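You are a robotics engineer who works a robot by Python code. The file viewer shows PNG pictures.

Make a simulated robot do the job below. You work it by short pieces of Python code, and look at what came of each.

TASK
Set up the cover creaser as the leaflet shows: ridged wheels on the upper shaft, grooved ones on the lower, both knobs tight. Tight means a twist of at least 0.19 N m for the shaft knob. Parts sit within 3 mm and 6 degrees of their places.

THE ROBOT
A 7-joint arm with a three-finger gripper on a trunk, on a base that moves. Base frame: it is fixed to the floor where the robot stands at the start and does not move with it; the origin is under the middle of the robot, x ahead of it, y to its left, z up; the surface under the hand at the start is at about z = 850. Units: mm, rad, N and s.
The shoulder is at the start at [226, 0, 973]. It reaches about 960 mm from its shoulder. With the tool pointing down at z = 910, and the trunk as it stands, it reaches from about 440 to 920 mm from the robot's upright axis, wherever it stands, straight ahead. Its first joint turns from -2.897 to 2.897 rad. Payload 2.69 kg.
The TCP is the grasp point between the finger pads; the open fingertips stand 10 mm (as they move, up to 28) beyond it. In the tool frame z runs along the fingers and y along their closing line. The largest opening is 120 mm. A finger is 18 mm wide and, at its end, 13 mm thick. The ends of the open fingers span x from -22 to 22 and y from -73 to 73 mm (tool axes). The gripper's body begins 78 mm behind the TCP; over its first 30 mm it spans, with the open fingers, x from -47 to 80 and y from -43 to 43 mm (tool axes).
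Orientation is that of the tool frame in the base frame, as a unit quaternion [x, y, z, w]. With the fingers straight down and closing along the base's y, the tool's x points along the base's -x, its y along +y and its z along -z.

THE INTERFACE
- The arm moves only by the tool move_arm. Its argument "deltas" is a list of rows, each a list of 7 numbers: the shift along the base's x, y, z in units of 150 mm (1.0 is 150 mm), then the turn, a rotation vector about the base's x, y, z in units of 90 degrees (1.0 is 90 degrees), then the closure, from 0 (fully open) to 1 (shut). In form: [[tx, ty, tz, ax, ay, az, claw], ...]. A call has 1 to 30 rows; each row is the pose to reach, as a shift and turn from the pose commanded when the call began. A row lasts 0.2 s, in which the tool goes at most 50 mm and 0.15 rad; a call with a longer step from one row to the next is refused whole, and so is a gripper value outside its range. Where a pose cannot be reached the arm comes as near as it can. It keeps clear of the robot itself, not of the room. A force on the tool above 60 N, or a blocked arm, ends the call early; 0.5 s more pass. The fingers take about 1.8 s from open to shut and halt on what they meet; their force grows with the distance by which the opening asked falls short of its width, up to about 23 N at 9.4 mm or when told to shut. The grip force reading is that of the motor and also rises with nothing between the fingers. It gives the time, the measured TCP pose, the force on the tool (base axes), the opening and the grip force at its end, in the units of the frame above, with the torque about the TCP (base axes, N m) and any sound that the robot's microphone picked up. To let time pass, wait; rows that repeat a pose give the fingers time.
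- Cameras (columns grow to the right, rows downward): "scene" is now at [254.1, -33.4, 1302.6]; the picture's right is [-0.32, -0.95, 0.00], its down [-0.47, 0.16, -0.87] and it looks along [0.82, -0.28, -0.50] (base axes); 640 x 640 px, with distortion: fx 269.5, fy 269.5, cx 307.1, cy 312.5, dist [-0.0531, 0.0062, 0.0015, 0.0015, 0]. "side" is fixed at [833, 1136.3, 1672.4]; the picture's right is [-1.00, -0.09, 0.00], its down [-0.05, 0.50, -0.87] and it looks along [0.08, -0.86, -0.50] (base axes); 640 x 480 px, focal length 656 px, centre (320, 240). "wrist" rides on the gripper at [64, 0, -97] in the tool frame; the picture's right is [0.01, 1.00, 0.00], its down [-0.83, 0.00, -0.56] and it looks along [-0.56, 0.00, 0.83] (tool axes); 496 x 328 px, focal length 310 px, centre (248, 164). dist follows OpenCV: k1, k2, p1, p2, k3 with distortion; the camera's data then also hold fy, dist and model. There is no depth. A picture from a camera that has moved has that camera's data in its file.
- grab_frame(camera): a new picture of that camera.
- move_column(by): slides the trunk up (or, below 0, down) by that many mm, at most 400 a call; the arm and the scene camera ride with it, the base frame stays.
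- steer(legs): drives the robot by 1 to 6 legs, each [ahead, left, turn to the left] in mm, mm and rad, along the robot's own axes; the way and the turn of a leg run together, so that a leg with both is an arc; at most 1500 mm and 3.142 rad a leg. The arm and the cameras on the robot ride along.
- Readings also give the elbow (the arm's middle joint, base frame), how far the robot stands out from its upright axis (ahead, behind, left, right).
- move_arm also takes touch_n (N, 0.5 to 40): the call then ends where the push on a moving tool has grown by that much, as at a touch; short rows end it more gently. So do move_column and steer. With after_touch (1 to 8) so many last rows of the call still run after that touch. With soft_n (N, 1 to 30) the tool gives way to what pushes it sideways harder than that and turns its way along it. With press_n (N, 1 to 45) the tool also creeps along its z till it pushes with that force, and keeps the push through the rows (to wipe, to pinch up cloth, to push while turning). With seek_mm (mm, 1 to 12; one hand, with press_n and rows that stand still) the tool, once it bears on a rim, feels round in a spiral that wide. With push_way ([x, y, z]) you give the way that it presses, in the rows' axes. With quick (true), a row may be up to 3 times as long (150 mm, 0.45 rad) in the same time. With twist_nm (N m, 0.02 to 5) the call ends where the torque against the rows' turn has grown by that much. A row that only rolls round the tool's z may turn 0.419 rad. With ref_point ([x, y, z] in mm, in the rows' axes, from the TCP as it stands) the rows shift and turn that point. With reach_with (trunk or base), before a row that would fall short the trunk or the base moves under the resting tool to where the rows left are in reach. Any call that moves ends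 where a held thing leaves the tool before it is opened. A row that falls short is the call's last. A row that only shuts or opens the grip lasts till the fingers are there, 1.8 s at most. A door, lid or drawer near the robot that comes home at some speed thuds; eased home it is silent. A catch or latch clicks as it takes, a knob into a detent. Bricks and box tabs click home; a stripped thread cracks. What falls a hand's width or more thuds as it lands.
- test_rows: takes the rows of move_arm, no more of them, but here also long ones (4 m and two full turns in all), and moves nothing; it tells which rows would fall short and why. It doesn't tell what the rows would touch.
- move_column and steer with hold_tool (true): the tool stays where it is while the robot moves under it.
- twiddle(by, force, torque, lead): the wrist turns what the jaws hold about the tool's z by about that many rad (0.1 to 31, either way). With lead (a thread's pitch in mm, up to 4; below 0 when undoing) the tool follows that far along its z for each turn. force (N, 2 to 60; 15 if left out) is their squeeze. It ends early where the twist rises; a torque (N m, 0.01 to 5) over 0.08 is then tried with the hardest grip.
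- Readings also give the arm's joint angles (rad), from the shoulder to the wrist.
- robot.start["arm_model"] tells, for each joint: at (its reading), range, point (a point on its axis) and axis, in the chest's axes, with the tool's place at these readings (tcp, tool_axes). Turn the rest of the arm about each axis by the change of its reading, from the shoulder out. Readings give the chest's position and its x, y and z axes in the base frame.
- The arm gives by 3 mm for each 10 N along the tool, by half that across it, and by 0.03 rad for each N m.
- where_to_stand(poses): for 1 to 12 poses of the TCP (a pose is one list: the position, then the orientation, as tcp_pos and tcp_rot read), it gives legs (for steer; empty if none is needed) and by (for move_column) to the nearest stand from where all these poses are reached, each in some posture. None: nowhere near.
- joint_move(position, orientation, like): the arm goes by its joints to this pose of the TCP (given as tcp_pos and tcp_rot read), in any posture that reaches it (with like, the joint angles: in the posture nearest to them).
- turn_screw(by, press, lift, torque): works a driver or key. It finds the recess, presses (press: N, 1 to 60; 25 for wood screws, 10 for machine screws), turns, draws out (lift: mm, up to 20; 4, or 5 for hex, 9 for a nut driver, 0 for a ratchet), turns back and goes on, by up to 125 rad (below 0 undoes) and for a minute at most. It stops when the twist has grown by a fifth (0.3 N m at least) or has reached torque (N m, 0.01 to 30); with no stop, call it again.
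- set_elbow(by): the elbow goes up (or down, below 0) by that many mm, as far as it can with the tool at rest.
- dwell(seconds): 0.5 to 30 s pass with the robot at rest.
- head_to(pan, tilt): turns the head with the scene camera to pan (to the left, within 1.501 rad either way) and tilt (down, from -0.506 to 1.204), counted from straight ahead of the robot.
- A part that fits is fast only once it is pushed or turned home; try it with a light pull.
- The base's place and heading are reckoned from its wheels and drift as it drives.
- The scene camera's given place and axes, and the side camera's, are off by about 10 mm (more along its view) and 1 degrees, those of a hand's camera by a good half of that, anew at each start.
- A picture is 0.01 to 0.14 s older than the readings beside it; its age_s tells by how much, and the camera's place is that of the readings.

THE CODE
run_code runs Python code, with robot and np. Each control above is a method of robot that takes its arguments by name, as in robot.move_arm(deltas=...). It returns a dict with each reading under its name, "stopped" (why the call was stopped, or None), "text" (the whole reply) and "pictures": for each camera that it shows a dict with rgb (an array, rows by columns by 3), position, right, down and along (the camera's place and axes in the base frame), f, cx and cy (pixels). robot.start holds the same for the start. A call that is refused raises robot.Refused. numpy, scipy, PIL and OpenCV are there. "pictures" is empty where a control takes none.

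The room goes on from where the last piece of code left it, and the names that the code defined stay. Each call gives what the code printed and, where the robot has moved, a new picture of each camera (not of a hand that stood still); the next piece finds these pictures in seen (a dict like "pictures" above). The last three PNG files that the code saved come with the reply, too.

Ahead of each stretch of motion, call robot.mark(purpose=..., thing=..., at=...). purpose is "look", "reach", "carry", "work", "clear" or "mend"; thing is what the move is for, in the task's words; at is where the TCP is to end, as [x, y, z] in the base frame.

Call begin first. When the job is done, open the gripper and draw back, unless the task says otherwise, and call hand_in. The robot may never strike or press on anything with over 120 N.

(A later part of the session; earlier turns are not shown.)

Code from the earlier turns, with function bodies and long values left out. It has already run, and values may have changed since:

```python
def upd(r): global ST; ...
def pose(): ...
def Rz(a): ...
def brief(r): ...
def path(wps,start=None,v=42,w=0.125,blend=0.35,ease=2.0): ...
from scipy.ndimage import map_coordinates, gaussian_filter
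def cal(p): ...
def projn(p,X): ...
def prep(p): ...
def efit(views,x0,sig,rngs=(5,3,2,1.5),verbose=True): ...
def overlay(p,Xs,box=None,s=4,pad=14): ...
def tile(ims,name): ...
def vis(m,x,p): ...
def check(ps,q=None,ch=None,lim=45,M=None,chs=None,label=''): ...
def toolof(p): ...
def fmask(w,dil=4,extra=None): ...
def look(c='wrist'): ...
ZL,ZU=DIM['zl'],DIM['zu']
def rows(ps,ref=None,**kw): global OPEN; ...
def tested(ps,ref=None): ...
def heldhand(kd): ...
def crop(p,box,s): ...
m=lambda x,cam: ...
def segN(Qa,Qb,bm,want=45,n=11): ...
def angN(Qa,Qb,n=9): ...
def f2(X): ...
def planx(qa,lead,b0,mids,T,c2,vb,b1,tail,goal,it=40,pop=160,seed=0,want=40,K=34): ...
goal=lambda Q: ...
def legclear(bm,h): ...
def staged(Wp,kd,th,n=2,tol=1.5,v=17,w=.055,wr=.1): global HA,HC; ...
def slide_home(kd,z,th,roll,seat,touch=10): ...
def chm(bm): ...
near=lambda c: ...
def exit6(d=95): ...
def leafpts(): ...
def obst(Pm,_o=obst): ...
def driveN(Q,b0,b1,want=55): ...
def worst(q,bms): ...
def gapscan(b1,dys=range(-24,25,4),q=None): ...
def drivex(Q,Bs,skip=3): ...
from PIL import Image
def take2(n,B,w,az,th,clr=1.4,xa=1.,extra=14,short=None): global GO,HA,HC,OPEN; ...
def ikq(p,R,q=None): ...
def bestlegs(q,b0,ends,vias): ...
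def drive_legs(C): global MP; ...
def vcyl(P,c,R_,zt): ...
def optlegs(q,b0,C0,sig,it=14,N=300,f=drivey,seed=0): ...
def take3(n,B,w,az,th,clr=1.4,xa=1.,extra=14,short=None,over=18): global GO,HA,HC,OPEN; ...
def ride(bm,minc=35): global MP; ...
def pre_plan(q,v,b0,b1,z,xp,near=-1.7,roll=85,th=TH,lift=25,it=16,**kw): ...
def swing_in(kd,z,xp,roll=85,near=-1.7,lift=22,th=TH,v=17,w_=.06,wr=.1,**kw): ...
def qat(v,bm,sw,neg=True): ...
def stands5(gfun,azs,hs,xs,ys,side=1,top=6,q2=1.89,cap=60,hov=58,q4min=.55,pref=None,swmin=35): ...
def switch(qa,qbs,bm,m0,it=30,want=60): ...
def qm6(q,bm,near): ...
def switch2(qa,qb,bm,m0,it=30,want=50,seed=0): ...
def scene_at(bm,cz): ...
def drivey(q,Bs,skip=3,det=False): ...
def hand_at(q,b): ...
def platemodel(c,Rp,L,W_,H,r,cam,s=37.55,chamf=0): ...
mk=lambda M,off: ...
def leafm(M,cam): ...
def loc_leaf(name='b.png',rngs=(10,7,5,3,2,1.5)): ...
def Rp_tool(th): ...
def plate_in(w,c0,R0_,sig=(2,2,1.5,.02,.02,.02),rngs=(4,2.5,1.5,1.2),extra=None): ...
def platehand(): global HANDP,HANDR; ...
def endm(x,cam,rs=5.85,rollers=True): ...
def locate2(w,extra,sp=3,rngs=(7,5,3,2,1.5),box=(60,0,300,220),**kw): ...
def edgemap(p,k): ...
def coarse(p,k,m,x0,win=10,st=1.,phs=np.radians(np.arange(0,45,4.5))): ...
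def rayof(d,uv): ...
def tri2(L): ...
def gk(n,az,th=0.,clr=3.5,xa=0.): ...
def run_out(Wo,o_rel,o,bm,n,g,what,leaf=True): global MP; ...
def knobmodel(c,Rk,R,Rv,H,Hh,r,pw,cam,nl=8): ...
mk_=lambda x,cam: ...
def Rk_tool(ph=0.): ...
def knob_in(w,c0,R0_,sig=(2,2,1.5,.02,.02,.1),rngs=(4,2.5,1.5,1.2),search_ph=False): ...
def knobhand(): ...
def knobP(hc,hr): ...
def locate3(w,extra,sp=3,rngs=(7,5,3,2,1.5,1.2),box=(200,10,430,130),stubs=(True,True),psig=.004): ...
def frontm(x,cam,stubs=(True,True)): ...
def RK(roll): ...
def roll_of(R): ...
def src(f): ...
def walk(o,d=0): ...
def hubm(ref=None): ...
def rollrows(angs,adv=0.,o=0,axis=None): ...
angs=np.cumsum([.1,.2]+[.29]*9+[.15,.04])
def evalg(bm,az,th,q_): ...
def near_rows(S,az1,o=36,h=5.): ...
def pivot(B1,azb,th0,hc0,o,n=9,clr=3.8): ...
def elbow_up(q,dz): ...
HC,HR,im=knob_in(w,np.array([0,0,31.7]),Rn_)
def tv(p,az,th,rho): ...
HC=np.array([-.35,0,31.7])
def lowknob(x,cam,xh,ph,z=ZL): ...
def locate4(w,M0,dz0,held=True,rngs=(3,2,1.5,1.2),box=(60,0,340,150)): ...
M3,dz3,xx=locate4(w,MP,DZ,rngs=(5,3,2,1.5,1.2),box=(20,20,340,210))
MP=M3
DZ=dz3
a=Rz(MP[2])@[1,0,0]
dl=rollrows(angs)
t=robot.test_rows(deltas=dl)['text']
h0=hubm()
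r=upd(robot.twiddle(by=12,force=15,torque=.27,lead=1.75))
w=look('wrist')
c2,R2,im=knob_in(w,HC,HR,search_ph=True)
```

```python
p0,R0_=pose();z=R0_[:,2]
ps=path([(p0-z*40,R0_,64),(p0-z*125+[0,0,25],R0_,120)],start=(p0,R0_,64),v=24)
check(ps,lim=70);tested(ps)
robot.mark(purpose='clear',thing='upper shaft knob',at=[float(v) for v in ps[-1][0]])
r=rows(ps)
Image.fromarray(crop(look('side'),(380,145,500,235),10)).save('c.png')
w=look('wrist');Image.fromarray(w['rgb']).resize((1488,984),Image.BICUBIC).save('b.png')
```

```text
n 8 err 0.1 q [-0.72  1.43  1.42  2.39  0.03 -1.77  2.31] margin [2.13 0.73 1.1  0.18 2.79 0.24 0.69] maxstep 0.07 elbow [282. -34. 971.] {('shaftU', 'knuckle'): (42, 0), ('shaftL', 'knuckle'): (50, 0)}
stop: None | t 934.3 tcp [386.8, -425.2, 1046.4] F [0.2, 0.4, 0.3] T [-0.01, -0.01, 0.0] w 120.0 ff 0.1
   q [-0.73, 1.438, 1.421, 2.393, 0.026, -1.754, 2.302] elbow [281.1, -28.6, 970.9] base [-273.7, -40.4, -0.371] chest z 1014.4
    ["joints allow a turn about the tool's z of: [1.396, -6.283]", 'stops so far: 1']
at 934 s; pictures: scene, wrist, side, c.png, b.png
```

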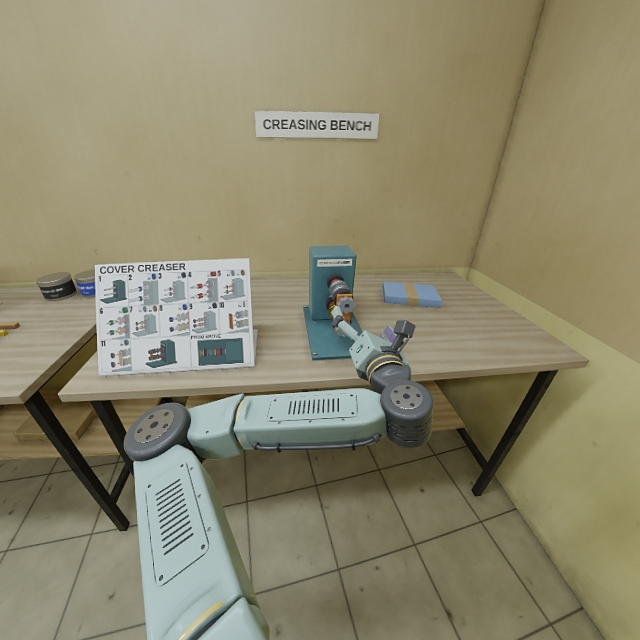

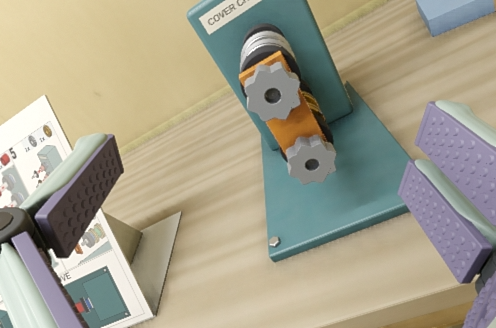

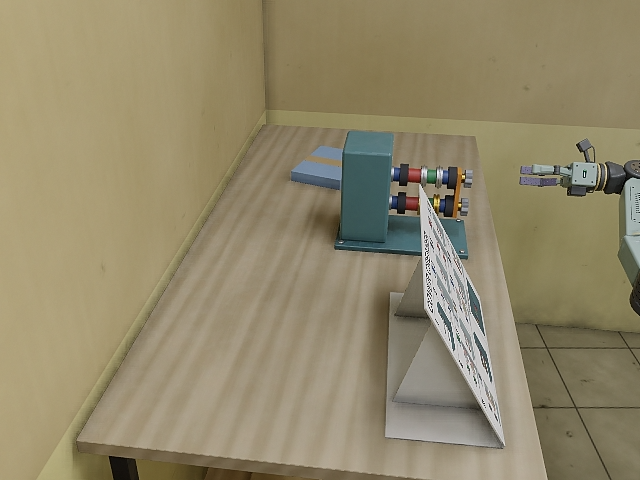

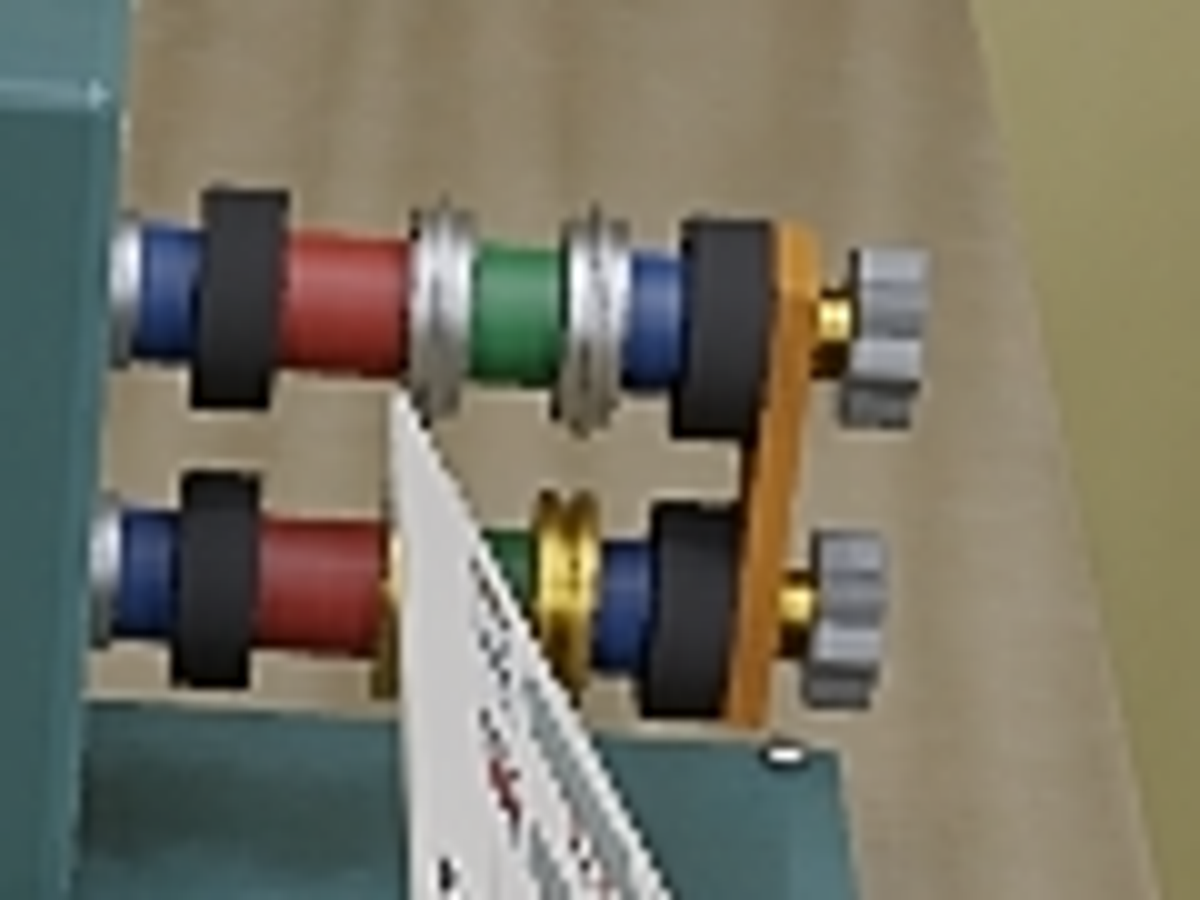

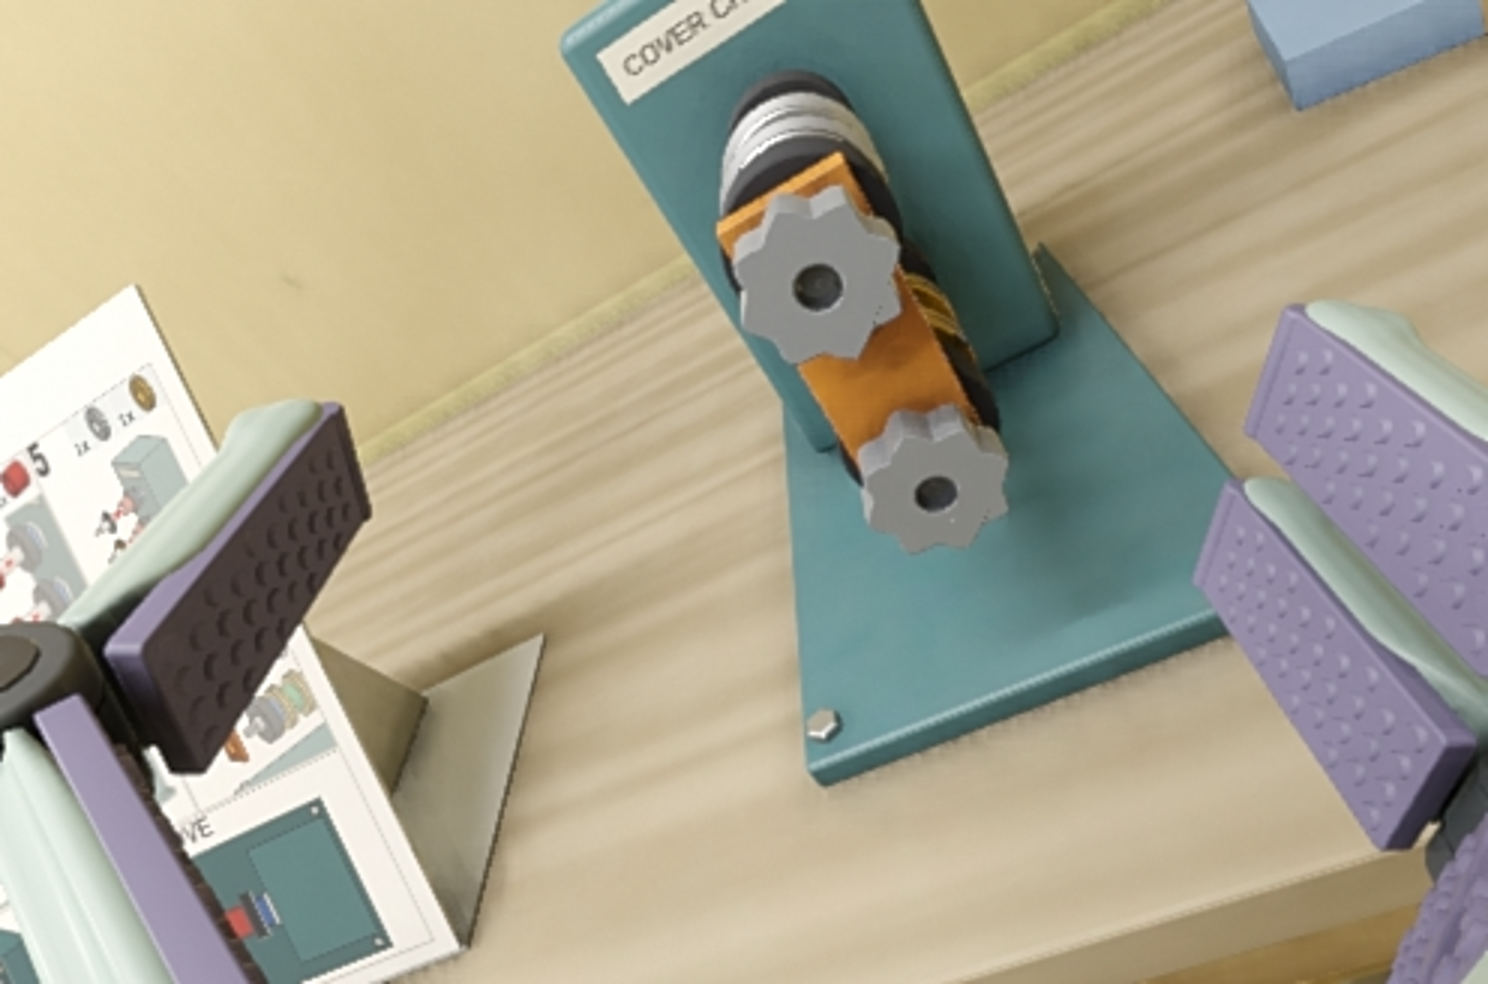

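```python
w=look('wrist');p=prep(cal(w));k0=fmask(w['width'],3);G=edgemap(p,k0)
x0_=np.r_[MP,DZ,16.8,0,16.8,0]
best=(-1,)
for dy in np.arange(-4,4.1,1):
  for dz in np.arange(-3,3.1,1):
    x=x0_.copy();x[:2]+=(Rz(MP[2])@[0,dy,0])[:2];x[3]+=dz;s=0;phs=[]
    for z_ in (ZL,ZU):
        sc,ph=max((map_coordinates(G,projn(p,vis(lambda x,c:lowknob(x,c,16.8,a_,z_),x,p))[:,::-1].T,order=1).mean(),a_) for a_ in np.radians(np.arange(-22.5,22.5,2.5)));s+=sc;phs.append(ph)
    x[5],x[7]=phs
    if s>best[0]: best=(s,x)
mL=lambda x,c:lowknob(x,c,x[4],x[5],ZL);mU=lambda x,c:lowknob(x,c,x[6],x[7],ZU)
x,_=efit([(p,mL,k0),(p,mU,k0)],best[1],[1,3,.003,2,2,.1,2,.1],(2,1.5,1.2))
print('hub x lower %.1f upper %.1f  phases'%(x[4],x[6]),np.degrees(x[[5,7]]))
tile([overlay(p,[vis(mL,x,p),vis(mU,x,p)],s=6)],'a.png')
Image.fromarray(crop(look('scene'),(90,250,265,380),7)).save('b.png')
```

```text
fit n 165 med|r| 0.23 inl 0.83
hub x lower 16.9 upper 16.2  phases [ 0.08 -1.78]
at 934 s; pictures: a.png, b.png
```

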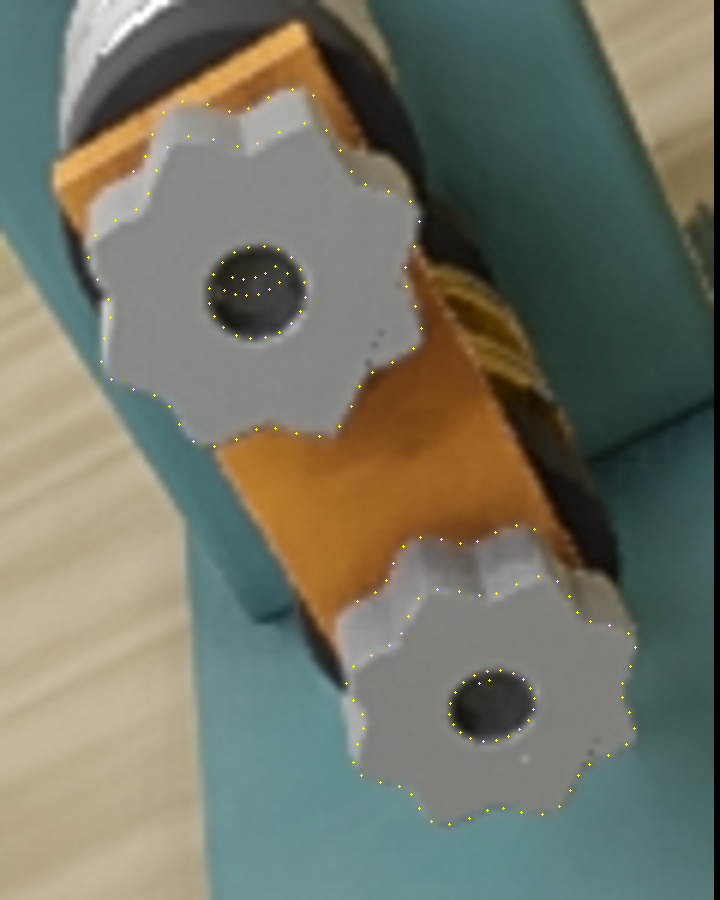

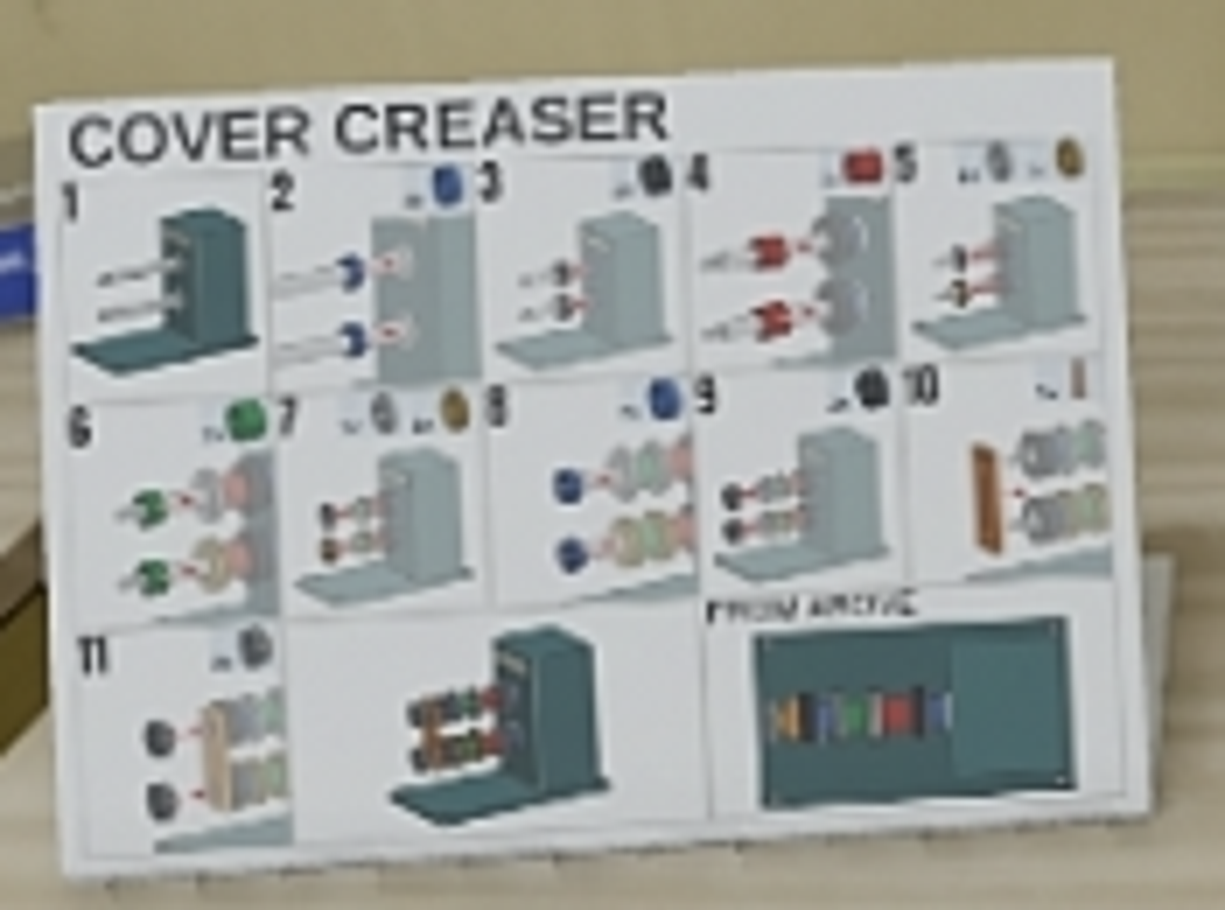

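Request:
hand_in()

```text
Handed in.
```

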